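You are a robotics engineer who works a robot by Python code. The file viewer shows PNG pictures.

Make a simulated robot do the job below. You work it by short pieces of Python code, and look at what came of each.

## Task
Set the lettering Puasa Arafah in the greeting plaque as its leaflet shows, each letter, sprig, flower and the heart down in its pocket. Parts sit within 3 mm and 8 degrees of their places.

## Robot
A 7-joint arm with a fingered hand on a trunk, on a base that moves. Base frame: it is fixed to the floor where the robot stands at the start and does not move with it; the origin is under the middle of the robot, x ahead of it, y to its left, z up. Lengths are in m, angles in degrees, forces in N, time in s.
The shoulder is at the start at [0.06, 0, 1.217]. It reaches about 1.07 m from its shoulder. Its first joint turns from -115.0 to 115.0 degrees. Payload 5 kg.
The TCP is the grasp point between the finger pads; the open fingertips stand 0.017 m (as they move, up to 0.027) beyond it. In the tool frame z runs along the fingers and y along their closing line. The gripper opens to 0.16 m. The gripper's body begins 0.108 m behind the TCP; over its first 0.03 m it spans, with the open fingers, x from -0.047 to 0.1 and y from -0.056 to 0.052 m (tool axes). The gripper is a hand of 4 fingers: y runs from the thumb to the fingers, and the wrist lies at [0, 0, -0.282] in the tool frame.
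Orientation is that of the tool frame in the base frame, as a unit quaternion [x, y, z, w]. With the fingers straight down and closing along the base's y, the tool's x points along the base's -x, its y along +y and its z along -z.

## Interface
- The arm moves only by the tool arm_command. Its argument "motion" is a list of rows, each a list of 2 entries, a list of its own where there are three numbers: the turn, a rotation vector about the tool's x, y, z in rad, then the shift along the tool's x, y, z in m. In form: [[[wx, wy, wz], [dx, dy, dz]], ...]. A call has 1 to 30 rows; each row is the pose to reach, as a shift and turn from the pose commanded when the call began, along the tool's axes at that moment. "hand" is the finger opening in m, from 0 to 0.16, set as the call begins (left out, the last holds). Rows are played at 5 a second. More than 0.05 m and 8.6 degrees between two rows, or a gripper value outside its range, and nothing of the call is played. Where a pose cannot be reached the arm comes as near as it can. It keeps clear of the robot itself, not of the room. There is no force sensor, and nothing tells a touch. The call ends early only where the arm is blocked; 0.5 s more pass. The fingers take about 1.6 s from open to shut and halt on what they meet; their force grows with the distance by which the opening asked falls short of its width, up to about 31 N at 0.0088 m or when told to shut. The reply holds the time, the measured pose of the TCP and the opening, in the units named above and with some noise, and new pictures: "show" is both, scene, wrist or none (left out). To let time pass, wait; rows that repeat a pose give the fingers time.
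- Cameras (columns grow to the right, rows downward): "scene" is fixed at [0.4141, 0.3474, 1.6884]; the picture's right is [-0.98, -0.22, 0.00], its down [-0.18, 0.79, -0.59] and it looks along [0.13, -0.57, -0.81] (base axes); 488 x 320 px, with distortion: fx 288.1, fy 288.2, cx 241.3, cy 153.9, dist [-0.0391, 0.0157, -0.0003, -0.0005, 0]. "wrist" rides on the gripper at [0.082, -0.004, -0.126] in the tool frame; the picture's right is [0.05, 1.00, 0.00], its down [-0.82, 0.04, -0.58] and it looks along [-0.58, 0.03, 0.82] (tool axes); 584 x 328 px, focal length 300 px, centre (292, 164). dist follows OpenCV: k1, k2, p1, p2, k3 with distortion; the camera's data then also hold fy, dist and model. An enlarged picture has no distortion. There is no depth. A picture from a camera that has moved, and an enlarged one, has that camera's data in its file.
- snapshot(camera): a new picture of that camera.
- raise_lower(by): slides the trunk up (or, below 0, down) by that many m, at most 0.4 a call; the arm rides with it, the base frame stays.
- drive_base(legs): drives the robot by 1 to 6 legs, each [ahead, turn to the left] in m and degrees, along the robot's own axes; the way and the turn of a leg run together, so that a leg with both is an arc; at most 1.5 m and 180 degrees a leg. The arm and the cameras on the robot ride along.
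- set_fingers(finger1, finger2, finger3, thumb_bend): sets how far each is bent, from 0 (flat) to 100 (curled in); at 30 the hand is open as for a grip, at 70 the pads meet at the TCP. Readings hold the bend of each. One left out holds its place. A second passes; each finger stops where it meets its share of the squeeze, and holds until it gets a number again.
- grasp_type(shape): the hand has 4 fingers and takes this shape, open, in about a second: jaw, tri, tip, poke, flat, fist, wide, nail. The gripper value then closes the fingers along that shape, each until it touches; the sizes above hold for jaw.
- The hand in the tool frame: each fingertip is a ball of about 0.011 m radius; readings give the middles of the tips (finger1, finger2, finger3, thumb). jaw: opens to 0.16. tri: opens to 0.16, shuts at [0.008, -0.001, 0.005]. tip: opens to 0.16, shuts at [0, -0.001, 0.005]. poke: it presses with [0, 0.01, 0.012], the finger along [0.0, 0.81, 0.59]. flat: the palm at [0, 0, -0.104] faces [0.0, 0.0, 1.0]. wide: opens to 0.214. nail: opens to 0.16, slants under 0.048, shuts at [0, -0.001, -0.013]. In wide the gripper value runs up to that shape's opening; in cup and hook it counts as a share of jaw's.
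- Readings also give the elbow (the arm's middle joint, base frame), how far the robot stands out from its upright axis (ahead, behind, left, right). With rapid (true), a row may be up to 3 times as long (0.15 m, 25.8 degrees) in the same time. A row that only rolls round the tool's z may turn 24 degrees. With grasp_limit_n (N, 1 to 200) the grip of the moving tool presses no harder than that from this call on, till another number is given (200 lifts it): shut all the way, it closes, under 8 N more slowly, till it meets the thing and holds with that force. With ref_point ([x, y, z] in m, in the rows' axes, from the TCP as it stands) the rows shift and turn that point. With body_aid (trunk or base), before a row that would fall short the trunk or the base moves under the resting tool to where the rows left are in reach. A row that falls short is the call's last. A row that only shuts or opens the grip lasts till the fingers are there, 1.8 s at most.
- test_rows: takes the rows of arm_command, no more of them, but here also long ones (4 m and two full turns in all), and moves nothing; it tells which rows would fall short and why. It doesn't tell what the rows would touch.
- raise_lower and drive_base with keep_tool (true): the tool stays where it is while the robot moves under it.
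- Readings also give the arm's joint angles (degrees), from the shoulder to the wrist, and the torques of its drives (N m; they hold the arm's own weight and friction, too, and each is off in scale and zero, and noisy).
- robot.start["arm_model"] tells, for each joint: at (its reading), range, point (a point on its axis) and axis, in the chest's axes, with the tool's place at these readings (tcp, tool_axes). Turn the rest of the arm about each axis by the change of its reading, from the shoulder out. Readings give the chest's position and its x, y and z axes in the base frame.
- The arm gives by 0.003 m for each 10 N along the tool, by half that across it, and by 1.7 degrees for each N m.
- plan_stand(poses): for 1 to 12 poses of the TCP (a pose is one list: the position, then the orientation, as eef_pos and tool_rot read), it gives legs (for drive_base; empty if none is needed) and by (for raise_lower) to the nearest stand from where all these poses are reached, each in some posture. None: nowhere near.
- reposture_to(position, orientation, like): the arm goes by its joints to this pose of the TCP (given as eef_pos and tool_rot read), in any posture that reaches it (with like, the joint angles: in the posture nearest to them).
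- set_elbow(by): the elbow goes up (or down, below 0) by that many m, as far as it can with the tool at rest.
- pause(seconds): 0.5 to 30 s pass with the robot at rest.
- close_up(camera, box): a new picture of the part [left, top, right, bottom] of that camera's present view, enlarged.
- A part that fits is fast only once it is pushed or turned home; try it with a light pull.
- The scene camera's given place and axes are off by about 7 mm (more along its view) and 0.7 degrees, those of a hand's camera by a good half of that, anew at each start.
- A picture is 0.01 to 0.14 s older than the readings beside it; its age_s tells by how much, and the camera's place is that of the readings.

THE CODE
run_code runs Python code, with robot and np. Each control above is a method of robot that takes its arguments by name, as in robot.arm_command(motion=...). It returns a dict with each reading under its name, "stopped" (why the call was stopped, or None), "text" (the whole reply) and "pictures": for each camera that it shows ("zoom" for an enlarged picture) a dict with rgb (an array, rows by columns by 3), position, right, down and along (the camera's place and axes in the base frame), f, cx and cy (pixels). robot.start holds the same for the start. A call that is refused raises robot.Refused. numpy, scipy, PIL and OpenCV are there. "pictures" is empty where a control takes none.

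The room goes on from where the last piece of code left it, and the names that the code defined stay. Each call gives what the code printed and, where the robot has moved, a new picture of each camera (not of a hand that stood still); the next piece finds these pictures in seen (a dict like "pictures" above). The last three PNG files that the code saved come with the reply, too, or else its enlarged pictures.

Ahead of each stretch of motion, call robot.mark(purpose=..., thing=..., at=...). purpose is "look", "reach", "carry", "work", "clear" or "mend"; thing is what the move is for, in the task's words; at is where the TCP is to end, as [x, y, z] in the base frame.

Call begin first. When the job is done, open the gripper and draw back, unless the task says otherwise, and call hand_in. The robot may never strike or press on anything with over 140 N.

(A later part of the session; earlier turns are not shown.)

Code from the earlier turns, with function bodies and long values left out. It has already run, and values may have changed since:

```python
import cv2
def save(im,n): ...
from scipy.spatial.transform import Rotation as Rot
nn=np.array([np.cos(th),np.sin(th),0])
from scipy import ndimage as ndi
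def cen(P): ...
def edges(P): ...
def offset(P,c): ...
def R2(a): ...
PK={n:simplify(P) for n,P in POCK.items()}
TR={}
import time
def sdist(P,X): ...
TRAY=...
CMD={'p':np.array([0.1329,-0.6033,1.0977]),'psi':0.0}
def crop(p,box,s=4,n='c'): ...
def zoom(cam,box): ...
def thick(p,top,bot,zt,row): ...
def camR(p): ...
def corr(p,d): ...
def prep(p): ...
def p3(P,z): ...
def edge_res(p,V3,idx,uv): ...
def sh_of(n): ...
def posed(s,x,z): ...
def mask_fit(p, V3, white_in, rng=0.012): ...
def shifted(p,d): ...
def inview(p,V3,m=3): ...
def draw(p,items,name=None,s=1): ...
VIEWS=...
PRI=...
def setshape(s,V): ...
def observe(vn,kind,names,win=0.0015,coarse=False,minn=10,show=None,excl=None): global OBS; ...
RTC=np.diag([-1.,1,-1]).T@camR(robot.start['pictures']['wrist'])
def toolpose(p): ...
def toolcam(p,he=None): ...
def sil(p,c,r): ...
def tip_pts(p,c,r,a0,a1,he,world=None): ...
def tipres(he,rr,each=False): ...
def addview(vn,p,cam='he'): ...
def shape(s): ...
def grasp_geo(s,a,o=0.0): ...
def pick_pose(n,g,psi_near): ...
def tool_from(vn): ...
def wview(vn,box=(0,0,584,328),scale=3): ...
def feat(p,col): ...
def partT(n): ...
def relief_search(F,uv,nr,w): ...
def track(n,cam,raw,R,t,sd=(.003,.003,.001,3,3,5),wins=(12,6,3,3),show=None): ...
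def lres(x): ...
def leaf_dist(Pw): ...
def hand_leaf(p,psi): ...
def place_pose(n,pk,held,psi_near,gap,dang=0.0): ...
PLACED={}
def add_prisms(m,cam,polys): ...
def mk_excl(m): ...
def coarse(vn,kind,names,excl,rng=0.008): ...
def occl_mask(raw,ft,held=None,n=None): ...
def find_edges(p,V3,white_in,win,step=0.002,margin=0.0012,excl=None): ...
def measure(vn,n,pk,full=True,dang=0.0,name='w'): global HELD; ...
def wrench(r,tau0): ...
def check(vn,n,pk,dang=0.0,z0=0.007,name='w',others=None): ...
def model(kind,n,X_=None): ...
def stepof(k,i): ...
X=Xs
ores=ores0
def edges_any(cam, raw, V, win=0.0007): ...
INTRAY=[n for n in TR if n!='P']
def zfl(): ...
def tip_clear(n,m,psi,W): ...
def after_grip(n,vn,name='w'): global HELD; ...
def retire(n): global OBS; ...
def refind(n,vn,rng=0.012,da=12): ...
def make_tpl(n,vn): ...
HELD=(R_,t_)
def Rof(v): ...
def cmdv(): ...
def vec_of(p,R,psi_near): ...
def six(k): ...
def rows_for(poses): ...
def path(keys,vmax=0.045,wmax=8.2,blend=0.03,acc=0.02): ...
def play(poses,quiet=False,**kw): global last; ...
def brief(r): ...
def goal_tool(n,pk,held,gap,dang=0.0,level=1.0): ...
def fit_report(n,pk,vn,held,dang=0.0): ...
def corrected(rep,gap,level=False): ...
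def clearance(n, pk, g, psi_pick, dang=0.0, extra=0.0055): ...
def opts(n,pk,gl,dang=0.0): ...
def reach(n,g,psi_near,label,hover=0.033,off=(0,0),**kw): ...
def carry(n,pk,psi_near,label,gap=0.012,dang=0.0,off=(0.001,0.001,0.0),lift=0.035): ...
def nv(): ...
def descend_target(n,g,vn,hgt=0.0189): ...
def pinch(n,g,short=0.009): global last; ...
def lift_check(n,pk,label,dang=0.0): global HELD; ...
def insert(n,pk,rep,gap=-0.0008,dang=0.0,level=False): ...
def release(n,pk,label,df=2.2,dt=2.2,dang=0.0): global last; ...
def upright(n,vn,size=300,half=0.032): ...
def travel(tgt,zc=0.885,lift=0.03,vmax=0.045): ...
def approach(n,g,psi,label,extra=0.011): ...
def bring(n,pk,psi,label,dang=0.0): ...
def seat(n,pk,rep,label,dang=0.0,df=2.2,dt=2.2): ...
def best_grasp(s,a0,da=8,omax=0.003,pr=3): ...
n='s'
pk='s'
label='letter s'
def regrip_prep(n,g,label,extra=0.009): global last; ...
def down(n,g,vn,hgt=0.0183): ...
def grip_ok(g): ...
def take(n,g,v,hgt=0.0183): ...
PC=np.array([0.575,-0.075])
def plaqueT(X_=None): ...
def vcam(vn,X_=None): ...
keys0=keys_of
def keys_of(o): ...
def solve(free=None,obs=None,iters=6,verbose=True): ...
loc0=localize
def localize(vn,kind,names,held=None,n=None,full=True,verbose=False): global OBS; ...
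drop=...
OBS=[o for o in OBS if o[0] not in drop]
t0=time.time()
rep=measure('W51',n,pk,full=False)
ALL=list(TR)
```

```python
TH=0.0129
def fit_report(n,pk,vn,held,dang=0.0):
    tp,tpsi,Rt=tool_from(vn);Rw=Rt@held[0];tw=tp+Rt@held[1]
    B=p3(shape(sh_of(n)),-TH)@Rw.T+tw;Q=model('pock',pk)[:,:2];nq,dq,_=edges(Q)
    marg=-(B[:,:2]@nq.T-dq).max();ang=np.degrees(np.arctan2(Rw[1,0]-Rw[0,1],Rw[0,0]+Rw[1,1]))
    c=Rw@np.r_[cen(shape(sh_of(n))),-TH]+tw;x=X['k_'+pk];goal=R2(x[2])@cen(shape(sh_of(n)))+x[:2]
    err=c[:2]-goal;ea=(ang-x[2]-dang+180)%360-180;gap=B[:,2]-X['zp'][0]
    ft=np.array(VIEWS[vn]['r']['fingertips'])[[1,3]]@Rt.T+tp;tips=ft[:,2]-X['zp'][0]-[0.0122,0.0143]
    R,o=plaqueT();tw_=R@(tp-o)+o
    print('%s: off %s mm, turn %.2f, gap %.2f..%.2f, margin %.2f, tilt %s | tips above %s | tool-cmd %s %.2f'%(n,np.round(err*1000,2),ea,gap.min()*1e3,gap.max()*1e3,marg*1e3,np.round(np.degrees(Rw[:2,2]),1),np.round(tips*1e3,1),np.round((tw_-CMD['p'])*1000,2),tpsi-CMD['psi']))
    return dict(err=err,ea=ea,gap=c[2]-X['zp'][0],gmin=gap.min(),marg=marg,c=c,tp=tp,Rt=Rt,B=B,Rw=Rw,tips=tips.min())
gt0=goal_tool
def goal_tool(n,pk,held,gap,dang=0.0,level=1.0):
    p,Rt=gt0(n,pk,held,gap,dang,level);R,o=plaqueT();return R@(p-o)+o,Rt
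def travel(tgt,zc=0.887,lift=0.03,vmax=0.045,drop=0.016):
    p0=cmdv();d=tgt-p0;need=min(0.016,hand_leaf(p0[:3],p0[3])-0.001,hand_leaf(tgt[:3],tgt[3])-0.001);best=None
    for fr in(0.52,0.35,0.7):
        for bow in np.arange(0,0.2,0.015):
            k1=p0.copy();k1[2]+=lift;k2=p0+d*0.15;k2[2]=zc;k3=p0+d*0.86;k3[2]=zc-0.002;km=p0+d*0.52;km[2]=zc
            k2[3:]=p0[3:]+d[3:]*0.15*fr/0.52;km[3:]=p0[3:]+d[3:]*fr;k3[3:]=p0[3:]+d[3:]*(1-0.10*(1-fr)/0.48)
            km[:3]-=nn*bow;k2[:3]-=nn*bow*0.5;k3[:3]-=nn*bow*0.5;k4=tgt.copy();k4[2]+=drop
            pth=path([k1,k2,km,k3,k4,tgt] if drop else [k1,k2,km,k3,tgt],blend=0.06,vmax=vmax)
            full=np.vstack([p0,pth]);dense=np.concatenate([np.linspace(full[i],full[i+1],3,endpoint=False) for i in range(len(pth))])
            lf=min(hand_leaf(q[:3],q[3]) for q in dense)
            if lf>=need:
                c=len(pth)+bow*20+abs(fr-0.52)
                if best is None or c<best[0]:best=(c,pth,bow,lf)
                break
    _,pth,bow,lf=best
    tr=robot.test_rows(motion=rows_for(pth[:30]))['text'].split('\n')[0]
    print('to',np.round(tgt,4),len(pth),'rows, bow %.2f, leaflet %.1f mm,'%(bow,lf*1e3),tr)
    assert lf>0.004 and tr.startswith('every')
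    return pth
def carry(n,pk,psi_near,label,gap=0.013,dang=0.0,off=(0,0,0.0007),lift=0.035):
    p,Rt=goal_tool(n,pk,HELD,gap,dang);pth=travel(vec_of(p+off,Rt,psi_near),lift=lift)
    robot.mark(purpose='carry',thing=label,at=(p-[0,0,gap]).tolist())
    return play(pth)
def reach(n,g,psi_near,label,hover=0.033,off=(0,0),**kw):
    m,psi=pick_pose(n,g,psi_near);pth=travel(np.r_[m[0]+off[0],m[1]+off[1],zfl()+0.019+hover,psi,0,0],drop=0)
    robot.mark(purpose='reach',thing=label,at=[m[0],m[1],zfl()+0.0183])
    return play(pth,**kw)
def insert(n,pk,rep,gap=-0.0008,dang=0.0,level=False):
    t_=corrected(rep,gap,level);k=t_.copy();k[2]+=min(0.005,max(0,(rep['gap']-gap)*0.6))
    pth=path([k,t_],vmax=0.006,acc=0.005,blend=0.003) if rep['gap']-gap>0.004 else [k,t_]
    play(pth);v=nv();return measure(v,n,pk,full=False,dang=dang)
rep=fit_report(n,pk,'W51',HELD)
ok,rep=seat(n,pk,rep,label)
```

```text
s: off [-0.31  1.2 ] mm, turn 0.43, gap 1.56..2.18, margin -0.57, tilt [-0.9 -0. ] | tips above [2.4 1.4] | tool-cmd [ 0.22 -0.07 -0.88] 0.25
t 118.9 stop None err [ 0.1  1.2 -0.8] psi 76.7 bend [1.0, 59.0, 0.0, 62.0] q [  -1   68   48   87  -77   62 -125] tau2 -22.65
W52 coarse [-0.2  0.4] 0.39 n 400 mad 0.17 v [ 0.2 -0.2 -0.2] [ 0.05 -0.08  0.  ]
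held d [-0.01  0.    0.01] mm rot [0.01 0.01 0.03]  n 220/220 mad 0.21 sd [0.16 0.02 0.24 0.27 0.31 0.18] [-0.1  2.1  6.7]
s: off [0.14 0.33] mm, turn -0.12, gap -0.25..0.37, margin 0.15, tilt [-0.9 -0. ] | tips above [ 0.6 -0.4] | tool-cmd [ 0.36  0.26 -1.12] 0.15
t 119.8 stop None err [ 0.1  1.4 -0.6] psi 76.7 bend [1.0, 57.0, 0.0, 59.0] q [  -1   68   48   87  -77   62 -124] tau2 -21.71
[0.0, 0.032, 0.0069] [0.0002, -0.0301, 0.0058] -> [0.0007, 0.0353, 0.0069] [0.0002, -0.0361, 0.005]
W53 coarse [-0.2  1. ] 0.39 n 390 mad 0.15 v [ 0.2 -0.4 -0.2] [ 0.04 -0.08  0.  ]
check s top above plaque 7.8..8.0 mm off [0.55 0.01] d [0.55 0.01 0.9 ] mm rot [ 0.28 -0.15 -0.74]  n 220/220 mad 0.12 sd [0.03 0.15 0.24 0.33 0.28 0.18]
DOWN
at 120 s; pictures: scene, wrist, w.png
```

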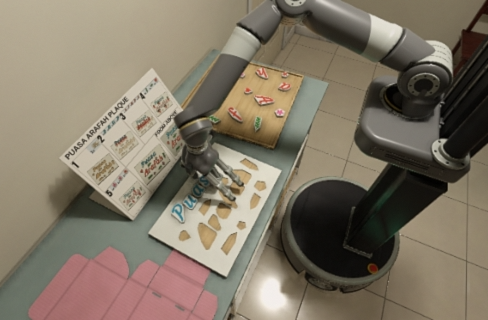

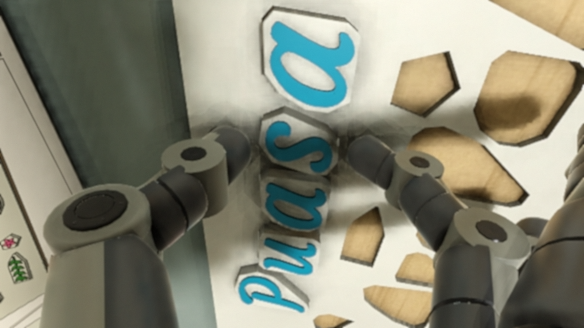

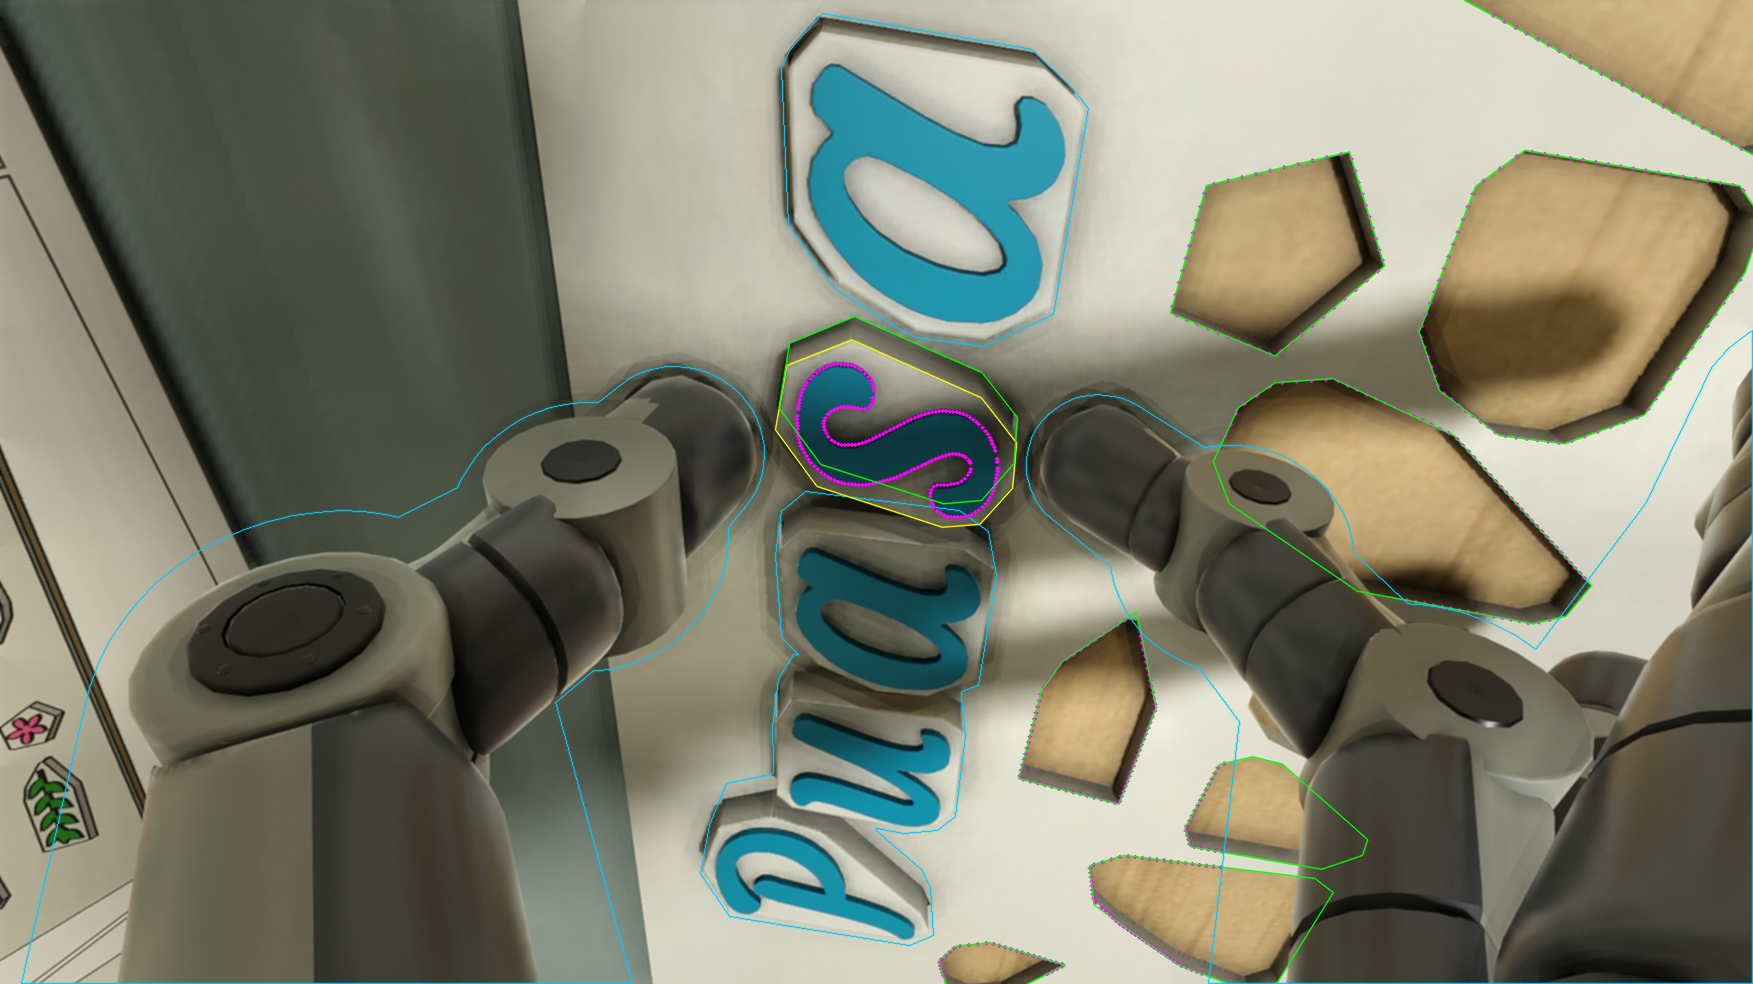

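```python
def grasp_table(s):
    S=shape(s);c=cen(S);A=np.radians(np.arange(0,180,2));O=np.arange(-0.006,0.0061,0.001)
    U=np.stack([np.cos(A),np.sin(A)],-1)[:,None,:]+0*O[None,:,None];V=np.stack([-U[...,1],U[...,0]],-1);C=c+V*O[None,:,None];out=[]
    for sg in(1,-1):
        lo=np.zeros(C.shape[:2]);hi=lo+0.1
        for _ in range(16):
            m=(lo+hi)/2;d=sdist(S,(C+sg*U*m[...,None]).reshape(-1,2)).reshape(m.shape)>0.011;hi=np.where(d,m,hi);lo=np.where(d,lo,m)
        P_=(C+sg*U*hi[...,None]).reshape(-1,2);gx=sdist(S,P_+[1e-5,0])-sdist(S,P_-[1e-5,0]);gy=sdist(S,P_+[0,1e-5])-sdist(S,P_-[0,1e-5]);u=(sg*U).reshape(-1,2)
        out.append((hi,np.degrees(np.arctan2(u[:,0]*gy-u[:,1]*gx,u[:,0]*gx+u[:,1]*gy)).reshape(hi.shape)))
    return dict(A=np.degrees(A),O=O,w=out[0][0]+out[1][0]-0.022,mid=C+U*((out[0][0]-out[1][0])/2)[...,None],n1=out[0][1],n2=out[1][1])
def plan_opts(n,pk,placed,intray,k=3,dangs=(0,),extra=0.0045):
    T=grasp_table(sh_of(n));x=X['t_'+n];kk=X['k_'+pk];res=[];tray=TRAY+(X['t_A'][:2]-TR['A'][:2])
    nn_=np.maximum(np.abs(T['n1']),np.abs(T['n2']));worst=ndi.maximum_filter(nn_,size=(1,3))
    PT_=[model('part',o)[:,:2] for o in intray if o!=n];PP=[offset(model('pock',o)[:,:2],-0.0003) for o in placed]
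    ii,jj=np.nonzero((worst<17)&(np.abs(T['O'])[None]<0.0051));a=T['A'][ii];w=T['w'][ii,jj]/2;mid=T['mid'][ii,jj]
    for dang in dangs:
      for sg in(0,180):
        def U_(ang):return np.stack([np.cos(np.radians(ang)),np.sin(np.radians(ang))],-1)
        m=mid@R2(x[2]).T+x[:2];u=U_(a+sg+x[2]);F=m+u*(w+extra+0.011)[:,None];Tm=m-u*(w+extra+0.013)[:,None]
        ct=np.min([np.minimum(sdist(P_,F)-0.011,sdist(P_,Tm)-0.013) for P_ in PT_]+[np.minimum(-sdist(tray,F)-0.010,-sdist(tray,Tm)-0.012)],0)
        m2=mid@R2(kk[2]+dang).T+kk[:2];u=U_(a+sg+kk[2]+dang);F=m2+u*(w+0.0095)[:,None];Tm=m2-u*(w+0.011)[:,None]
        cf=np.min([sdist(P_,F)-0.010 for P_ in PP],0);cth=np.min([sdist(P_,Tm)-0.0115 for P_ in PP],0);cp=np.minimum(cf,cth)
        sc=0.6*worst[ii,jj]+0.4*nn_[ii,jj]+np.abs(T['O'][jj])*1500+np.maximum(0,0.004-cp)*3000+np.maximum(0,0.002-ct)*3000
        for q in np.argsort(sc)[:150]:
            psi=(a[q]+sg+x[2]-90-90)%360+90;ps2=(a[q]+sg+kk[2]+dang-90-130)%360+130
            res.append((sc[q],a[q],T['O'][jj[q]],sg,dang,w[q]*2,T['n1'][ii[q],jj[q]],T['n2'][ii[q],jj[q]],worst[ii[q],jj[q]],ct[q],cf[q],cth[q],psi,ps2,m[q],m2[q]))
    res.sort(key=lambda t:t[0]);sa=[]
    for t in res:
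        if any(abs((t[1]+t[3]-b+180)%360-180)<14 and t[4]==d for b,d in sa):continue
        sa.append((t[1]+t[3],t[4]));l1=hand_leaf(np.r_[t[14],0.828],t[12]);l2=hand_leaf(np.r_[t[15],0.834],t[13])
        print('  %s->%s sc %4.1f a %3d o %4.1f dang %4d w %.1f n %3.0f %3.0f worst %2.0f | tray %4.1f plaque f %4.1f t %4.1f | psi %3.0f -> %3.0f leaf %.0f %.0f'%(n,pk,t[0],t[1],t[2]*1e3,t[4],t[5]*1e3,t[6],t[7],t[8],t[9]*1e3,t[10]*1e3,t[11]*1e3,t[12],t[13],l1*1e3,l2*1e3))
        if len(sa)>=k:break
pl=list(PLACED);it_=list(INTRAY)
for n_,pk_ in [('r','r'),('A','A'),('f','f'),('h','h'),('raB','ra2'),('raA','ra1')]:
    plan_opts(n_,pk_,pl,it_,k=5);print();pl.append(pk_);it_.remove(n_)
```

```text
r->r sc 10.6 a  28 o -3.0 dang    0 w 34.4 n   1   6 worst  6 | tray 17.0 plaque f 55.6 t 89.8 | psi 350 -> 298 leaf 63 121
  r->r sc 10.6 a  28 o -3.0 dang    0 w 34.4 n   1   6 worst  6 | tray 13.3 plaque f 90.2 t 52.7 | psi 170 -> 478 leaf 105 180
  r->r sc 11.7 a 119 o  0.0 dang    0 w 57.3 n  -5   4 worst  9 | tray  0.6 plaque f 49.1 t 102.2 | psi 262 -> 210 leaf 86 131
  r->r sc 15.9 a  50 o  0.0 dang    0 w 30.4 n  14 -16 worst 16 | tray 22.9 plaque f 67.0 t 85.1 | psi 372 -> 320 leaf 66 155
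  r->r sc 15.9 a  50 o  0.0 dang    0 w 30.4 n  14 -16 worst 16 | tray 26.6 plaque f 85.9 t 64.5 | psi 192 -> 140 leaf 111 199

  A->A sc 15.1 a 119 o -2.0 dang    0 w 88.8 n   7 -12 worst 12 | tray 11.5 plaque f 58.7 t  9.5 | psi 262 -> 391 leaf 221 185
  A->A sc 15.1 a 119 o -2.0 dang    0 w 88.8 n   7 -12 worst 12 | tray  8.0 plaque f 10.3 t 58.4 | psi 442 -> 211 leaf 264 127
  A->A sc 16.8 a  18 o  2.0 dang    0 w 53.9 n  13   2 worst 13 | tray 46.0 plaque f  3.9 t 43.7 | psi 340 -> 469 leaf 172 181
  A->A sc 18.5 a  16 o  2.0 dang    0 w 54.2 n  15  -4 worst 15 | tray 43.0 plaque f 43.6 t  4.1 | psi 158 -> 287 leaf 229 120
  A->A sc 20.7 a 164 o  3.0 dang    0 w 64.9 n   2  16 worst 16 | tray 45.6 plaque f 19.9 t 25.0 | psi 306 -> 435 leaf 178 162

  f->f sc  3.3 a  42 o  0.0 dang    0 w 32.9 n   2  -3 worst  3 | tray 22.4 plaque f 42.9 t 82.4 | psi 310 -> 312 leaf 42 138
  f->f sc  3.3 a  42 o  0.0 dang    0 w 32.9 n   2  -3 worst  3 | tray 18.4 plaque f 83.0 t 40.4 | psi 130 -> 132 leaf 86 192
  f->f sc  6.8 a 138 o  1.0 dang    0 w 95.2 n   2   1 worst  7 | tray 29.9 plaque f 61.5 t 20.7 | psi 406 -> 408 leaf 150 174
  f->f sc  6.8 a 138 o  1.0 dang    0 w 95.2 n   2   1 worst  7 | tray 26.8 plaque f 23.2 t 60.4 | psi 226 -> 228 leaf 108 114
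  f->f sc 14.2 a  68 o  0.0 dang    0 w 37.7 n -10 -13 worst 15 | tray 24.7 plaque f 36.0 t 71.9 | psi 336 -> 338 leaf 41 184

  h->h sc  4.0 a 164 o  0.0 dang    0 w 75.5 n  -1  -1 worst  6 | tray 16.0 plaque f 79.6 t 28.1 | psi 223 -> 434 leaf 343 163
  h->h sc  4.0 a 164 o  0.0 dang    0 w 75.5 n  -1  -1 worst  6 | tray 12.8 plaque f 30.6 t 78.7 | psi 403 -> 254 leaf 364 109
  h->h sc  8.3 a  66 o  0.0 dang    0 w 41.9 n  -8   7 worst  8 | tray 20.5 plaque f 37.1 t 95.5 | psi 125 -> 336 leaf 357 186
  h->h sc  8.3 a  66 o  0.0 dang    0 w 41.9 n  -8   7 worst  8 | tray 17.1 plaque f 96.0 t 34.1 | psi 305 -> 156 leaf 304 194
  h->h sc 14.6 a   0 o -3.0 dang    0 w 74.9 n  10  -4 worst 10 | tray 26.3 plaque f 27.6 t 92.5 | psi 419 -> 270 leaf 385 109

  raB->ra2 sc  3.8 a 166 o  0.0 dang    0 w 48.1 n  -2   4 worst  4 | tray 20.0 plaque f 20.2 t  5.3 | psi 166 -> 435 leaf 365 174
  raB->ra2 sc  3.8 a 166 o  0.0 dang    0 w 48.1 n  -2   4 worst  4 | tray 16.4 plaque f  6.9 t 19.3 | psi 346 -> 255 leaf 309 121
  raB->ra2 sc  4.9 a 126 o  0.0 dang    0 w 60.7 n  -0  -1 worst  6 | tray  7.9 plaque f  3.6 t 13.0 | psi 306 -> 215 leaf 303 133
  raB->ra2 sc  6.5 a 128 o -1.0 dang    0 w 60.8 n  -0  -3 worst  5 | tray 11.7 plaque f 15.0 t  3.8 | psi 128 -> 397 leaf 355 189
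  raB->ra2 sc 18.6 a   0 o -5.0 dang    0 w 49.0 n -10   3 worst 10 | tray 11.1 plaque f  3.7 t  7.0 | psi 360 -> 269 leaf 322 118

  raA->ra1 sc  5.9 a 128 o -1.0 dang    0 w 60.8 n  -0  -3 worst  5 | tray  2.5 plaque f  5.4 t 15.9 | psi 225 -> 217 leaf 192 128
  raA->ra1 sc  7.4 a 166 o  0.0 dang    0 w 48.1 n  -2   4 worst  4 | tray  0.8 plaque f 19.0 t 13.4 | psi 263 -> 255 leaf 175 119
  raA->ra1 sc  7.5 a   2 o  0.0 dang    0 w 49.9 n   2  -4 worst 10 | tray  2.4 plaque f 10.1 t  4.0 | psi 279 -> 271 leaf 182 117
  raA->ra1 sc 16.1 a 128 o -1.0 dang    0 w 60.8 n  -0  -3 worst  5 | tray -1.2 plaque f 17.4 t  3.8 | psi 405 -> 397 leaf 185 187
  raA->ra1 sc 18.1 a   2 o  0.0 dang    0 w 49.9 n   2  -4 worst 10 | tray -1.6 plaque f  5.4 t  8.9 | psi  99 -> 451 leaf 223 175
at 120 s; pictures: none, as the robot has not moved
```

```python
pl=list(PLACED);it_=list(INTRAY)
for n_,pk_ in [('A','A'),('r','r')]:
    plan_opts(n_,pk_,pl,it_,k=6);print();pl.append(pk_);it_.remove(n_)
pl=list(PLACED)+['A','r','f','h','ra1','ra2'];it_=[k for k in INTRAY if k not in('A','r','f','h','raA','raB')]
for n_,pk_ in [('sA','S1'),('sB','S1'),('sA','S2'),('sB','S2'),('lA','L1'),('lB','L1'),('lA','L2'),('lB','L2'),('heart','heart')]:
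    plan_opts(n_,pk_,pl,it_,k=4);print()
pl+=['S1','S2','L1','L2','heart'];it_=['fr','fs','fb']
for n_ in it_:
    plan_opts(n_,n_,pl,it_,k=8,dangs=(0,72,144,-72,-144));print()
```

```text
a 132 o  5.0 dang    0 w 59.1 n   0   9 worst 14 | tray  1.4 plaque f 33.4 t  4.6 | psi 274 -> 222 leaf 98 123
  r->r sc 30.9 a 130 o  5.0 dang    0 w 59.2 n  -5   4 worst 11 | tray -3.0 plaque f  4.5 t 33.9 | psi  92 -> 400 leaf 138 184

  sA->S1 sc 12.0 a  70 o  0.0 dang    0 w 59.6 n -12  -6 worst 12 | tray  6.2 plaque f 17.5 t 10.4 | psi 380 -> 341 leaf -33 142
  sA->S1 sc 12.0 a  70 o  0.0 dang    0 w 59.6 n -12  -6 worst 12 | tray  9.1 plaque f 13.3 t 14.8 | psi 200 -> 161 leaf 38 145
  sA->S1 sc 16.2 a 164 o  0.0 dang    0 w 26.5 n   0   1 worst  1 | tray  9.8 plaque f -1.1 t  2.9 | psi 294 -> 255 leaf 42 65
  sA->S1 sc 25.2 a 164 o  0.0 dang    0 w 26.5 n   0   1 worst  1 | tray  6.1 plaque f  5.6 t -4.1 | psi 114 -> 435 leaf 60 120

  sB->S1 sc 12.0 a  70 o  0.0 dang    0 w 59.6 n -12  -6 worst 12 | tray 27.3 plaque f 17.5 t 10.4 | psi 302 -> 341 leaf 295 142
  sB->S1 sc 12.0 a  70 o  0.0 dang    0 w 59.6 n -12  -6 worst 12 | tray 30.6 plaque f 13.3 t 14.8 | psi 122 -> 161 leaf 335 145
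  sB->S1 sc 16.2 a 164 o  0.0 dang    0 w 26.5 n   0   1 worst  1 | tray 21.6 plaque f -1.1 t  2.9 | psi 216 -> 255 leaf 308 65
  sB->S1 sc 25.2 a 164 o  0.0 dang    0 w 26.5 n   0   1 worst  1 | tray 25.2 plaque f  5.6 t -4.1 | psi 396 -> 435 leaf 282 120

  sA->S2 sc  0.9 a 164 o  0.0 dang    0 w 26.5 n   0   1 worst  1 | tray  6.1 plaque f 19.8 t 65.0 | psi 114 -> 259 leaf 60 194
  sA->S2 sc  0.9 a 164 o  0.0 dang    0 w 26.5 n   0   1 worst  1 | tray  9.8 plaque f 65.0 t 16.8 | psi 294 -> 439 leaf 42 245
  sA->S2 sc 12.0 a  70 o  0.0 dang    0 w 59.6 n -12  -6 worst 12 | tray  6.2 plaque f 42.8 t 28.3 | psi 380 -> 165 leaf -33 263
  sA->S2 sc 12.0 a  70 o  0.0 dang    0 w 59.6 n -12  -6 worst 12 | tray  9.1 plaque f 29.7 t 41.6 | psi 200 -> 345 leaf 38 284

  sB->S2 sc  0.9 a 164 o  0.0 dang    0 w 26.5 n   0   1 worst  1 | tray 25.2 plaque f 19.8 t 65.0 | psi 396 -> 259 leaf 282 194
  sB->S2 sc  0.9 a 164 o  0.0 dang    0 w 26.5 n   0   1 worst  1 | tray 21.6 plaque f 65.0 t 16.8 | psi 216 -> 439 leaf 308 245
  sB->S2 sc 12.0 a  70 o  0.0 dang    0 w 59.6 n -12  -6 worst 12 | tray 27.3 plaque f 42.8 t 28.3 | psi 302 -> 165 leaf 295 263
  sB->S2 sc 12.0 a  70 o  0.0 dang    0 w 59.6 n -12  -6 worst 12 | tray 30.6 plaque f 29.7 t 41.6 | psi 122 -> 345 leaf 335 284

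  lA->L1 sc 12.4 a  66 o  0.0 dang    0 w 73.2 n -12  -7 worst 12 | tray 11.5 plaque f 29.6 t 44.7 | psi 425 -> 337 leaf 66 264
  lA->L1 sc 12.4 a  66 o  0.0 dang    0 w 73.2 n -12  -7 worst 12 | tray  8.9 plaque f 46.4 t 27.9 | psi 245 -> 157 leaf 49 256
  lA->L1 sc 18.2 a 160 o  0.0 dang    0 w 26.8 n  -0   1 worst  1 | tray -3.9 plaque f 13.6 t 59.2 | psi 339 -> 251 leaf -18 182
  lA->L1 sc 27.5 a 146 o  0.0 dang    0 w 28.3 n  14  15 worst 15 | tray -2.3 plaque f 14.1 t 58.5 | psi 325 -> 237 leaf -42 182

  lB->L1 sc  0.6 a 160 o  0.0 dang    0 w 26.8 n  -0   1 worst  1 | tray 49.3 plaque f 59.2 t 10.6 | psi 272 -> 431 leaf 103 236
  lB->L1 sc  0.6 a 160 o  0.0 dang    0 w 26.8 n  -0   1 worst  1 | tray 53.3 plaque f 13.6 t 59.2 | psi  92 -> 251 leaf 162 182
  lB->L1 sc 12.4 a  66 o  0.0 dang    0 w 73.2 n -12  -7 worst 12 | tray 11.0 plaque f 29.6 t 44.7 | psi 178 -> 337 leaf 180 264
  lB->L1 sc 12.4 a  66 o  0.0 dang    0 w 73.2 n -12  -7 worst 12 | tray 15.0 plaque f 46.4 t 27.9 | psi 358 -> 157 leaf 183 256

  lA->L2 sc 12.4 a  66 o  0.0 dang    0 w 73.2 n -12  -7 worst 12 | tray 11.5 plaque f 40.0 t 23.2 | psi 425 -> 241 leaf 66 120
  lA->L2 sc 12.4 a  66 o  0.0 dang    0 w 73.2 n -12  -7 worst 12 | tray  8.9 plaque f 23.8 t 39.5 | psi 245 -> 421 leaf 49 178
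  lA->L2 sc 40.0 a 160 o  0.0 dang    0 w 26.8 n  -0   1 worst  1 | tray -3.9 plaque f 45.0 t -3.3 | psi 339 -> 155 leaf -18 196
  lA->L2 sc 42.9 a 160 o  0.0 dang    0 w 26.8 n  -0   1 worst  1 | tray -7.8 plaque f -0.3 t 45.0 | psi 159 -> 335 leaf 23 186

  lB->L2 sc 12.4 a  66 o  0.0 dang    0 w 73.2 n -12  -7 worst 12 | tray 11.0 plaque f 40.0 t 23.2 | psi 178 -> 241 leaf 180 120
  lB->L2 sc 12.4 a  66 o  0.0 dang    0 w 73.2 n -12  -7 worst 12 | tray 15.0 plaque f 23.8 t 39.5 | psi 358 -> 421 leaf 183 178
  lB->L2 sc 13.4 a 160 o  0.0 dang    0 w 26.8 n  -0   1 worst  1 | tray 49.3 plaque f -0.3 t 45.0 | psi 272 -> 335 leaf 103 186
  lB->L2 sc 22.3 a 160 o  0.0 dang    0 w 26.8 n  -0   1 worst  1 | tray 53.3 plaque f 45.0 t -3.3 | psi  92 -> 155 leaf 162 196

  heart->heart sc  0.7 a  92 o  0.0 dang    0 w 32.3 n   0  -1 worst  1 | tray 53.1 plaque f 48.4 t  6.8 | psi 363 -> 361 leaf 171 161
  heart->heart sc  0.7 a  92 o  0.0 dang    0 w 32.3 n   0  -1 worst  1 | tray 56.7 plaque f  9.4 t 47.7 | psi 183 -> 181 leaf 228 117
  heart->heart sc  4.1 a   0 o  0.0 dang    0 w 36.3 n   1  -1 worst  6 | tray 76.1 plaque f 26.5 t  6.1 | psi 271 -> 269 leaf 216 58
  heart->heart sc  4.1 a   0 o  0.0 dang    0 w 36.3 n   1  -1 worst  6 | tray 73.9 plaque f  8.9 t 25.2 | psi  91 -> 449 leaf 253 116

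  fr->fr sc  9.5 a  88 o  2.0 dang  144 w 31.9 n   2   5 worst  7 | tray  6.0 plaque f  4.1 t  4.0 | psi 240 -> 142 leaf 408 158
  fr->fr sc  9.5 a 124 o -2.0 dang  -72 w 31.9 n   5   2 worst  7 | tray  5.3 plaque f  4.1 t  4.0 | psi  96 -> 142 leaf 442 158
  fr->fr sc 13.1 a  94 o  0.0 dang  144 w 31.6 n   1  -1 worst  6 | tray  4.9 plaque f  1.1 t  1.1 | psi 426 -> 328 leaf 457 127
  fr->fr sc 13.8 a 128 o  0.0 dang  -72 w 31.6 n   1  -2 worst  7 | tray  2.4 plaque f  1.9 t  1.1 | psi 280 -> 326 leaf 386 123
  fr->fr sc 14.7 a 102 o -3.0 dang  -72 w 32.2 n  -2  -9 worst  9 | tray  6.7 plaque f  3.5 t  6.5 | psi 434 -> 480 leaf 462 143
  fr->fr sc 15.6 a  74 o  5.0 dang  144 w 33.2 n  -4   0 worst  9 | tray  1.7 plaque f  4.9 t  8.5 | psi 226 -> 488 leaf 405 148
  fr->fr sc 18.5 a 140 o  4.0 dang   72 w 32.5 n -11  -4 worst 11 | tray  2.4 plaque f  8.4 t  3.4 | psi 112 -> 302 leaf 423 85
  fr->fr sc 18.6 a 104 o -4.0 dang  -72 w 32.5 n  -4 -11 worst 11 | tray  9.1 plaque f  8.4 t  3.4 | psi 256 -> 302 leaf 421 85

  fs->fs sc  3.3 a  22 o  0.0 dang    0 w 28.4 n  -0  -0 worst  5 | tray 67.3 plaque f 11.2 t 32.8 | psi 317 -> 292 leaf 235 197
  fs->fs sc  3.3 a  22 o  0.0 dang    0 w 28.4 n  -0  -0 worst  5 | tray 71.0 plaque f 33.0 t 10.0 | psi 137 -> 472 leaf 286 255
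  fs->fs sc  3.3 a  22 o  0.0 dang  144 w 28.4 n  -0  -0 worst  5 | tray 67.3 plaque f 26.6 t 17.3 | psi 317 -> 436 leaf 235 244
  fs->fs sc  3.3 a  22 o  0.0 dang  144 w 28.4 n  -0  -0 worst  5 | tray 71.0 plaque f 20.2 t 26.2 | psi 137 -> 256 leaf 286 193
  fs->fs sc  3.3 a  22 o  0.0 dang  -72 w 28.4 n  -0  -0 worst  5 | tray 67.3 plaque f 21.3 t 11.8 | psi 317 -> 220 leaf 235 198
  fs->fs sc  3.3 a  22 o  0.0 dang  -72 w 28.4 n  -0  -0 worst  5 | tray 71.0 plaque f 12.7 t 18.5 | psi 137 -> 400 leaf 286 256
  fs->fs sc  3.5 a 166 o  0.0 dang    0 w 28.3 n  -0  -0 worst  5 | tray 83.6 plaque f 26.6 t 17.4 | psi 101 -> 436 leaf 323 244
  fs->fs sc  3.5 a 166 o  0.0 dang    0 w 28.3 n  -0  -0 worst  5 | tray 80.9 plaque f 20.4 t 26.1 | psi 281 -> 256 leaf 288 193

  fb->fb sc  3.8 a 166 o  0.0 dang    0 w 40.6 n   1  -1 worst  6 | tray  4.1 plaque f  6.5 t 31.1 | psi 372 -> 256 leaf 287 190
  fb->fb sc  3.8 a 166 o  0.0 dang  144 w 40.6 n   1  -1 worst  6 | tray  4.1 plaque f 14.0 t  4.6 | psi 372 -> 400 leaf 287 251
  fb->fb sc  3.8 a 166 o  0.0 dang -144 w 40.6 n   1  -1 worst  6 | tray  4.1 plaque f 45.7 t  6.7 | psi 372 -> 472 leaf 287 250
  fb->fb sc  4.6 a 130 o  0.0 dang    0 w 40.5 n  -0   1 worst  7 | tray  7.0 plaque f 14.0 t  4.6 | psi 156 -> 400 leaf 272 251
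  fb->fb sc  4.6 a 130 o  0.0 dang    0 w 40.5 n  -0   1 worst  7 | tray  4.4 plaque f  7.4 t 11.9 | psi 336 -> 220 leaf 217 193
  fb->fb sc  4.6 a 130 o  0.0 dang   72 w 40.5 n  -0   1 worst  7 | tray  7.0 plaque f 45.6 t  6.7 | psi 156 -> 472 leaf 272 250
  fb->fb sc  4.6 a 130 o  0.0 dang   72 w 40.5 n  -0   1 worst  7 | tray  4.4 plaque f  9.3 t 45.2 | psi 336 -> 292 leaf 217 192
  fb->fb sc  4.6 a 130 o  0.0 dang -144 w 40.5 n  -0   1 worst  7 | tray  7.0 plaque f  6.5 t 31.1 | psi 156 -> 256 leaf 272 190
at 120 s; pictures: none, as the robot has not moved
```

```python
pl=list(PLACED);it_=list(INTRAY)
for n_,pk_ in [('A','A'),('r','r')]:
    plan_opts(n_,pk_,pl,it_,k=6);print();pl.append(pk_);it_.remove(n_)
im=np.full((700,1400,3),255,np.uint8)
for i,s in enumerate(['A','r']):
    S=shape(s);c=cen(S);P_=np.stack([350+700*i-(S[:,1]-c[1])*6000,350-(S[:,0]-c[0])*6000],-1).astype(np.int32)
    cv2.polylines(im,[P_],True,(0,0,0),2);cv2.circle(im,(350+700*i,350),4,(255,0,0),-1);n_,d_,L_=edges(S)
    for j in range(len(S)):
        m=(P_[j]+P_[(j+1)%len(S)])//2;cv2.putText(im,'%.0f'%(np.degrees(np.arctan2(n_[j,1],n_[j,0]))%360),tuple(int(x) for x in m),0,0.6,(0,0,255),1)
save(im,'z')
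```

```text
A->A sc  4.4 a  29 o  0.0 dang    0 w 51.6 n   1   4 worst  4 | tray 40.9 plaque f 56.4 t 104.7 | psi 172 -> 301 leaf 242 130
  A->A sc  4.4 a  29 o  0.0 dang    0 w 51.6 n   1   4 worst  4 | tray 44.9 plaque f 104.9 t 54.3 | psi 352 -> 481 leaf 188 188
  A->A sc 15.1 a 119 o -2.0 dang    0 w 88.8 n   7 -12 worst 12 | tray 11.5 plaque f 117.4 t 35.9 | psi 262 -> 391 leaf 221 185
  A->A sc 15.1 a 119 o -2.0 dang    0 w 88.8 n   7 -12 worst 12 | tray  8.0 plaque f 38.8 t 117.3 | psi 442 -> 211 leaf 264 127
  A->A sc 15.5 a  16 o  0.0 dang    0 w 54.7 n  15   6 worst 15 | tray 42.1 plaque f 49.4 t 111.0 | psi 158 -> 287 leaf 230 118
  A->A sc 15.5 a  16 o  0.0 dang    0 w 54.7 n  15   6 worst 15 | tray 45.8 plaque f 111.1 t 46.9 | psi 338 -> 467 leaf 172 178

  r->r sc 17.6 a 148 o -2.0 dang    0 w 52.5 n   9  14 worst 15 | tray  9.8 plaque f 10.0 t 14.7 | psi 110 -> 418 leaf 141 174
  r->r sc 17.6 a 148 o -2.0 dang    0 w 52.5 n   9  14 worst 15 | tray 13.6 plaque f 15.9 t  9.1 | psi 290 -> 238 leaf 111 115
  r->r sc 18.7 a 162 o -3.0 dang    0 w 48.6 n  14   0 worst 14 | tray 12.1 plaque f 15.9 t  5.8 | psi 124 -> 432 leaf 144 170
  r->r sc 18.7 a 162 o -3.0 dang    0 w 48.6 n  14   0 worst 14 | tray 15.7 plaque f  7.4 t 15.3 | psi 304 -> 252 leaf 108 116
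  r->r sc 21.2 a 132 o  5.0 dang    0 w 59.1 n   0   9 worst 14 | tray  1.4 plaque f 33.4 t  4.6 | psi 274 -> 222 leaf 98 123
  r->r sc 30.9 a 130 o  5.0 dang    0 w 59.2 n  -5   4 worst 11 | tray -3.0 plaque f  4.5 t 33.9 | psi  92 -> 400 leaf 138 184
at 120 s; pictures: z.png
```

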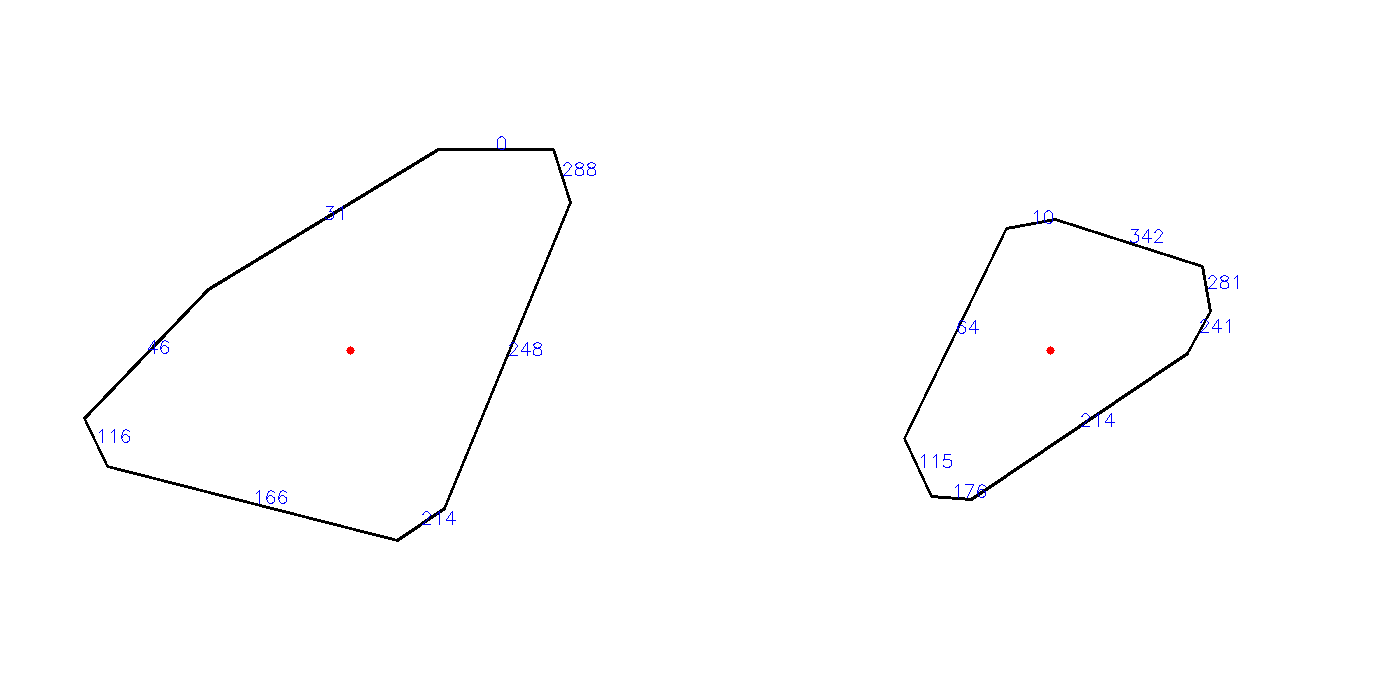

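```python
def take(n,g,v,hgt=0.0182):
    v,hh=down(n,g,v,hgt)
    for i in range(2):
        if 0.0174<hh<0.0190:break
        t_=cmdv()+[0,0,hgt-hh,0,0,0];play([t_,t_]);v=nv();localize(v,'part',INTRAY,full=False);hh=tool_from(v)[0][2]-zfl();print('tool-floor %.1f'%(hh*1e3))
    v=pinch(n,g,0.010);return grip_ok(g)
n='r';pk='r';label='letter r';g=best_grasp('r',28,da=4,omax=0.004);clearance(n,pk,g,pick_pose(n,g,350)[1])
v=approach(n,g,350,label,extra=0.010)
```

```text
r [(30, -0.004, (-1, 4), 5), (28, -0.003, (1, 6), 6), (26, -0.002, (2, 8), 8)]
r->r a=30 w=34.3 n=(-1, 4) psi 352 -> 300 | tray f,t [16.3 20.4] rim [41.6 38.6] | plaque f,t [56.1 88.1] | leaflet 63 122
to [  0.7783  -0.5577   0.8618 351.9571   0.       0.    ] 15 rows, bow 0.07, leaflet 16.4 mm, every row is in reach
t 123.2 stop None err [0.8 1.6 0.1] psi 352.0 bend [1.0, 59.0, 1.0, 59.0] q [  22   74   38   54  -62   75 -102] tau2 -27.73
W54 coarse [ 0.4 -0.8] 0.33 n 200 mad 0.47 v [ 1.3 -0.6  0.9] [ 0.04 -0.11 -0.01]
tpl 216
[0.0003, 0.0329, 0.0056] [0.0005, -0.0348, 0.0048] [('r', 59)]
at 123 s; pictures: scene, wrist, hov.png
```

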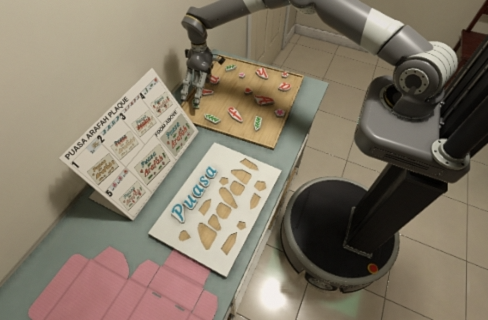

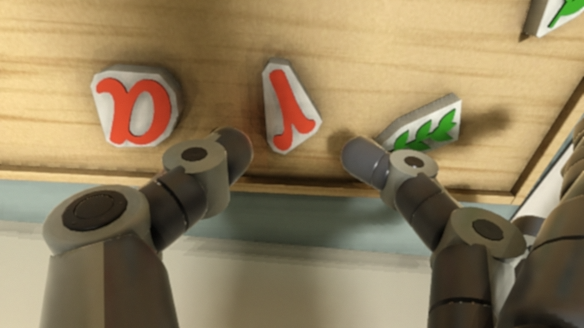

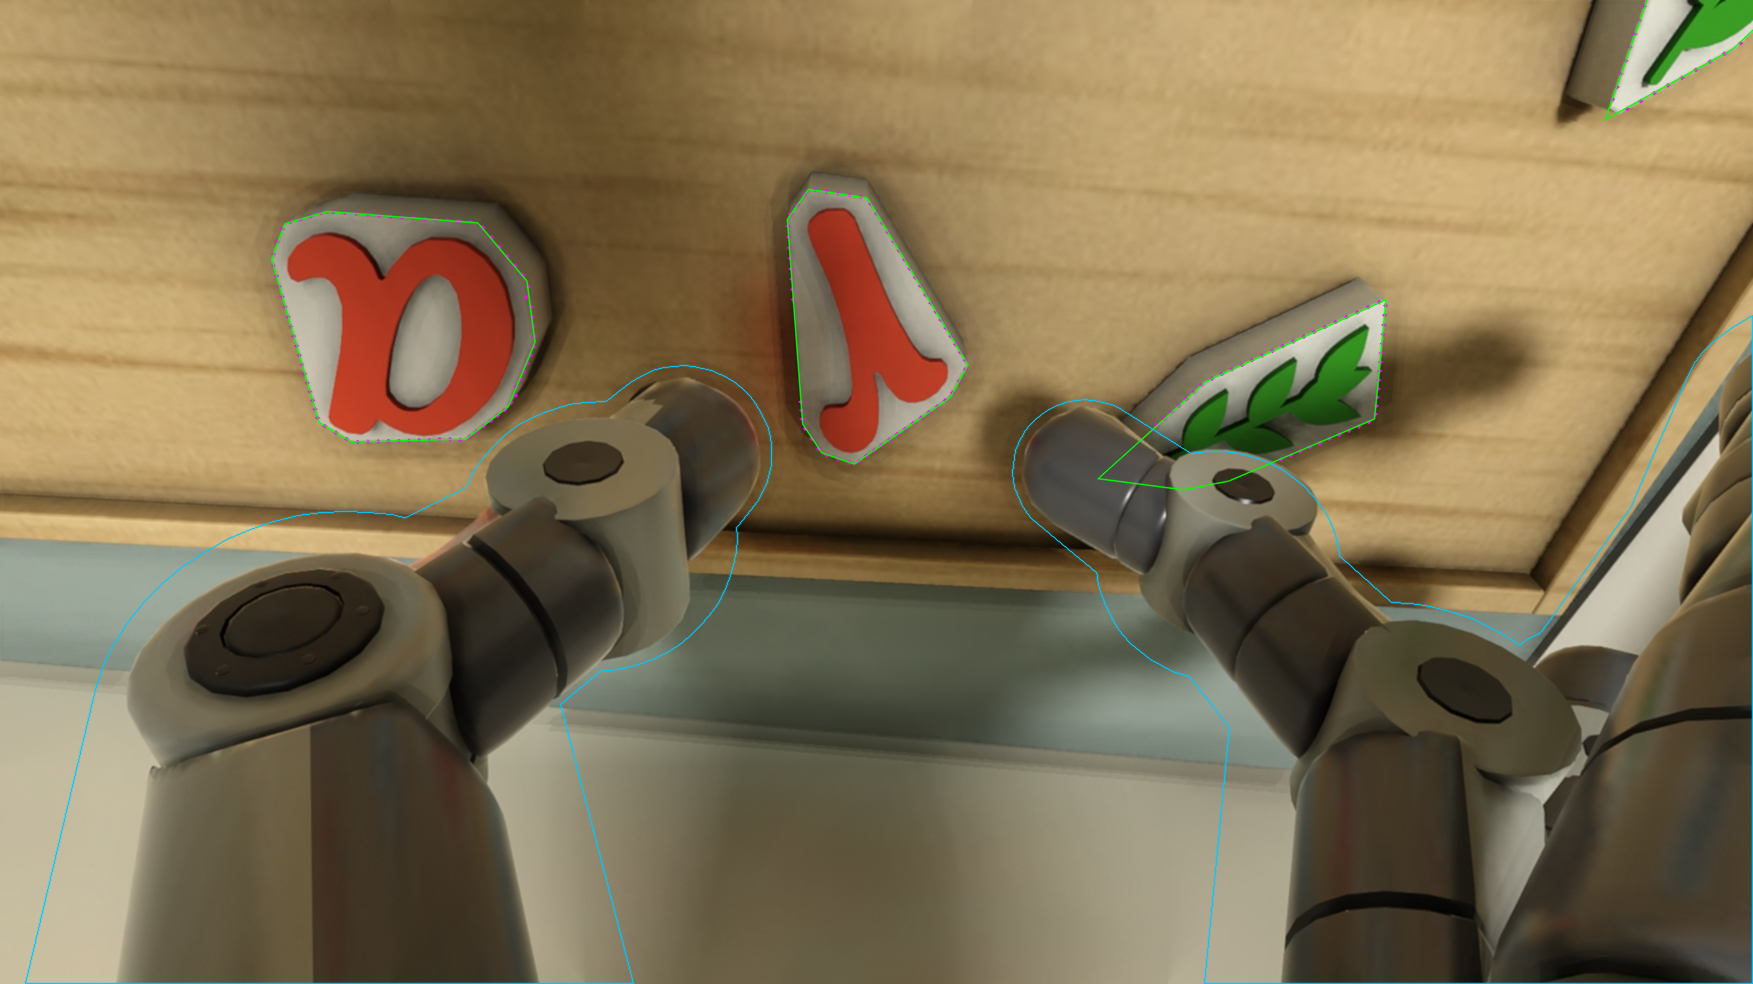

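```python
import inspect
if take(n,g,v):
    print(lift_check(n,pk,label),HELD[1])
```

```text
shift [ -1.5  -1.  -34.3] 0.11 nearest sA 16.3 mm, rim 37.6 mm
t 124.5 stop None err [1.4 0.9 0.7] psi 352.1 bend [1.0, 59.0, 1.0, 59.0] q [  21   77   37   52  -62   72 -101] tau2 -27.85
W55 coarse [ 1.6 -0.2] 0.3 n 123 mad 0.60 v [ 0.4 -1.2 -1.4] [ 0.12 -0.01  0.06]
tool-floor 17.4 aim in tool [0.6 0.4] tips [0.0003, 0.0329, 0.0056] [0.0005, -0.0348, 0.0048]
t 125.0 stop None err [ 1.6 -0.4  0.7] psi 352.1 bend [1.0, 59.0, 1.0, 59.0] q [  21   77   37   52  -62   72 -101] tau2 -28.03
W56 coarse [-0.8 -0.2] 0.31 n 127 mad 0.55 v [ 0.5  0.4 -0.5] [ 0.07 -0.    0.04]
tool-floor 18.5
t 126.3 stop None err [ 1.7 -0.3  0.9] psi 352.1 bend [0.0, 62.0, 1.0, 63.0] q [  21   77   37   52  -62   72 -101] tau2 -27.4
N 63.9 [0.0001, 0.0259, 0.0056] [0.0004, -0.0265, 0.0035] centres-w 18.1
W57 coarse [-0.2 -0.2] 0.29 n 90 mad 0.26 v [ 0.2  0.2 -0.6] [0.01 0.07 0.07]
moved d [-0.26 -0.47  0.96] mm rot [ 1.52  0.21 -0.13]  n 216/216 mad 0.13 sd [0.15 0.02 0.25 0.29 0.26 0.07] | tool-floor 18.7 in tool [ 4.8 -3.7  5.7]
t 127.2 stop None err [ 0.8 -0.6 -0.1] psi 352.1 bend [0.0, 62.0, 1.0, 64.0] q [  22   76   39   54  -63   73 -101] tau2 -26.33
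[0.0, 0.0263, 0.0075] [0.0008, -0.0276, 0.0049]
lifted d [0.02 0.7  0.51] mm rot [ 0.   -0.19  0.08]  n 216/216 mad 0.13 sd [0.15 0.02 0.26 0.3  0.26 0.06] [ 4.9 -3.   6.2]
True [ 0.0049 -0.003   0.0062]
at 127 s; pictures: scene, wrist, w.png
```

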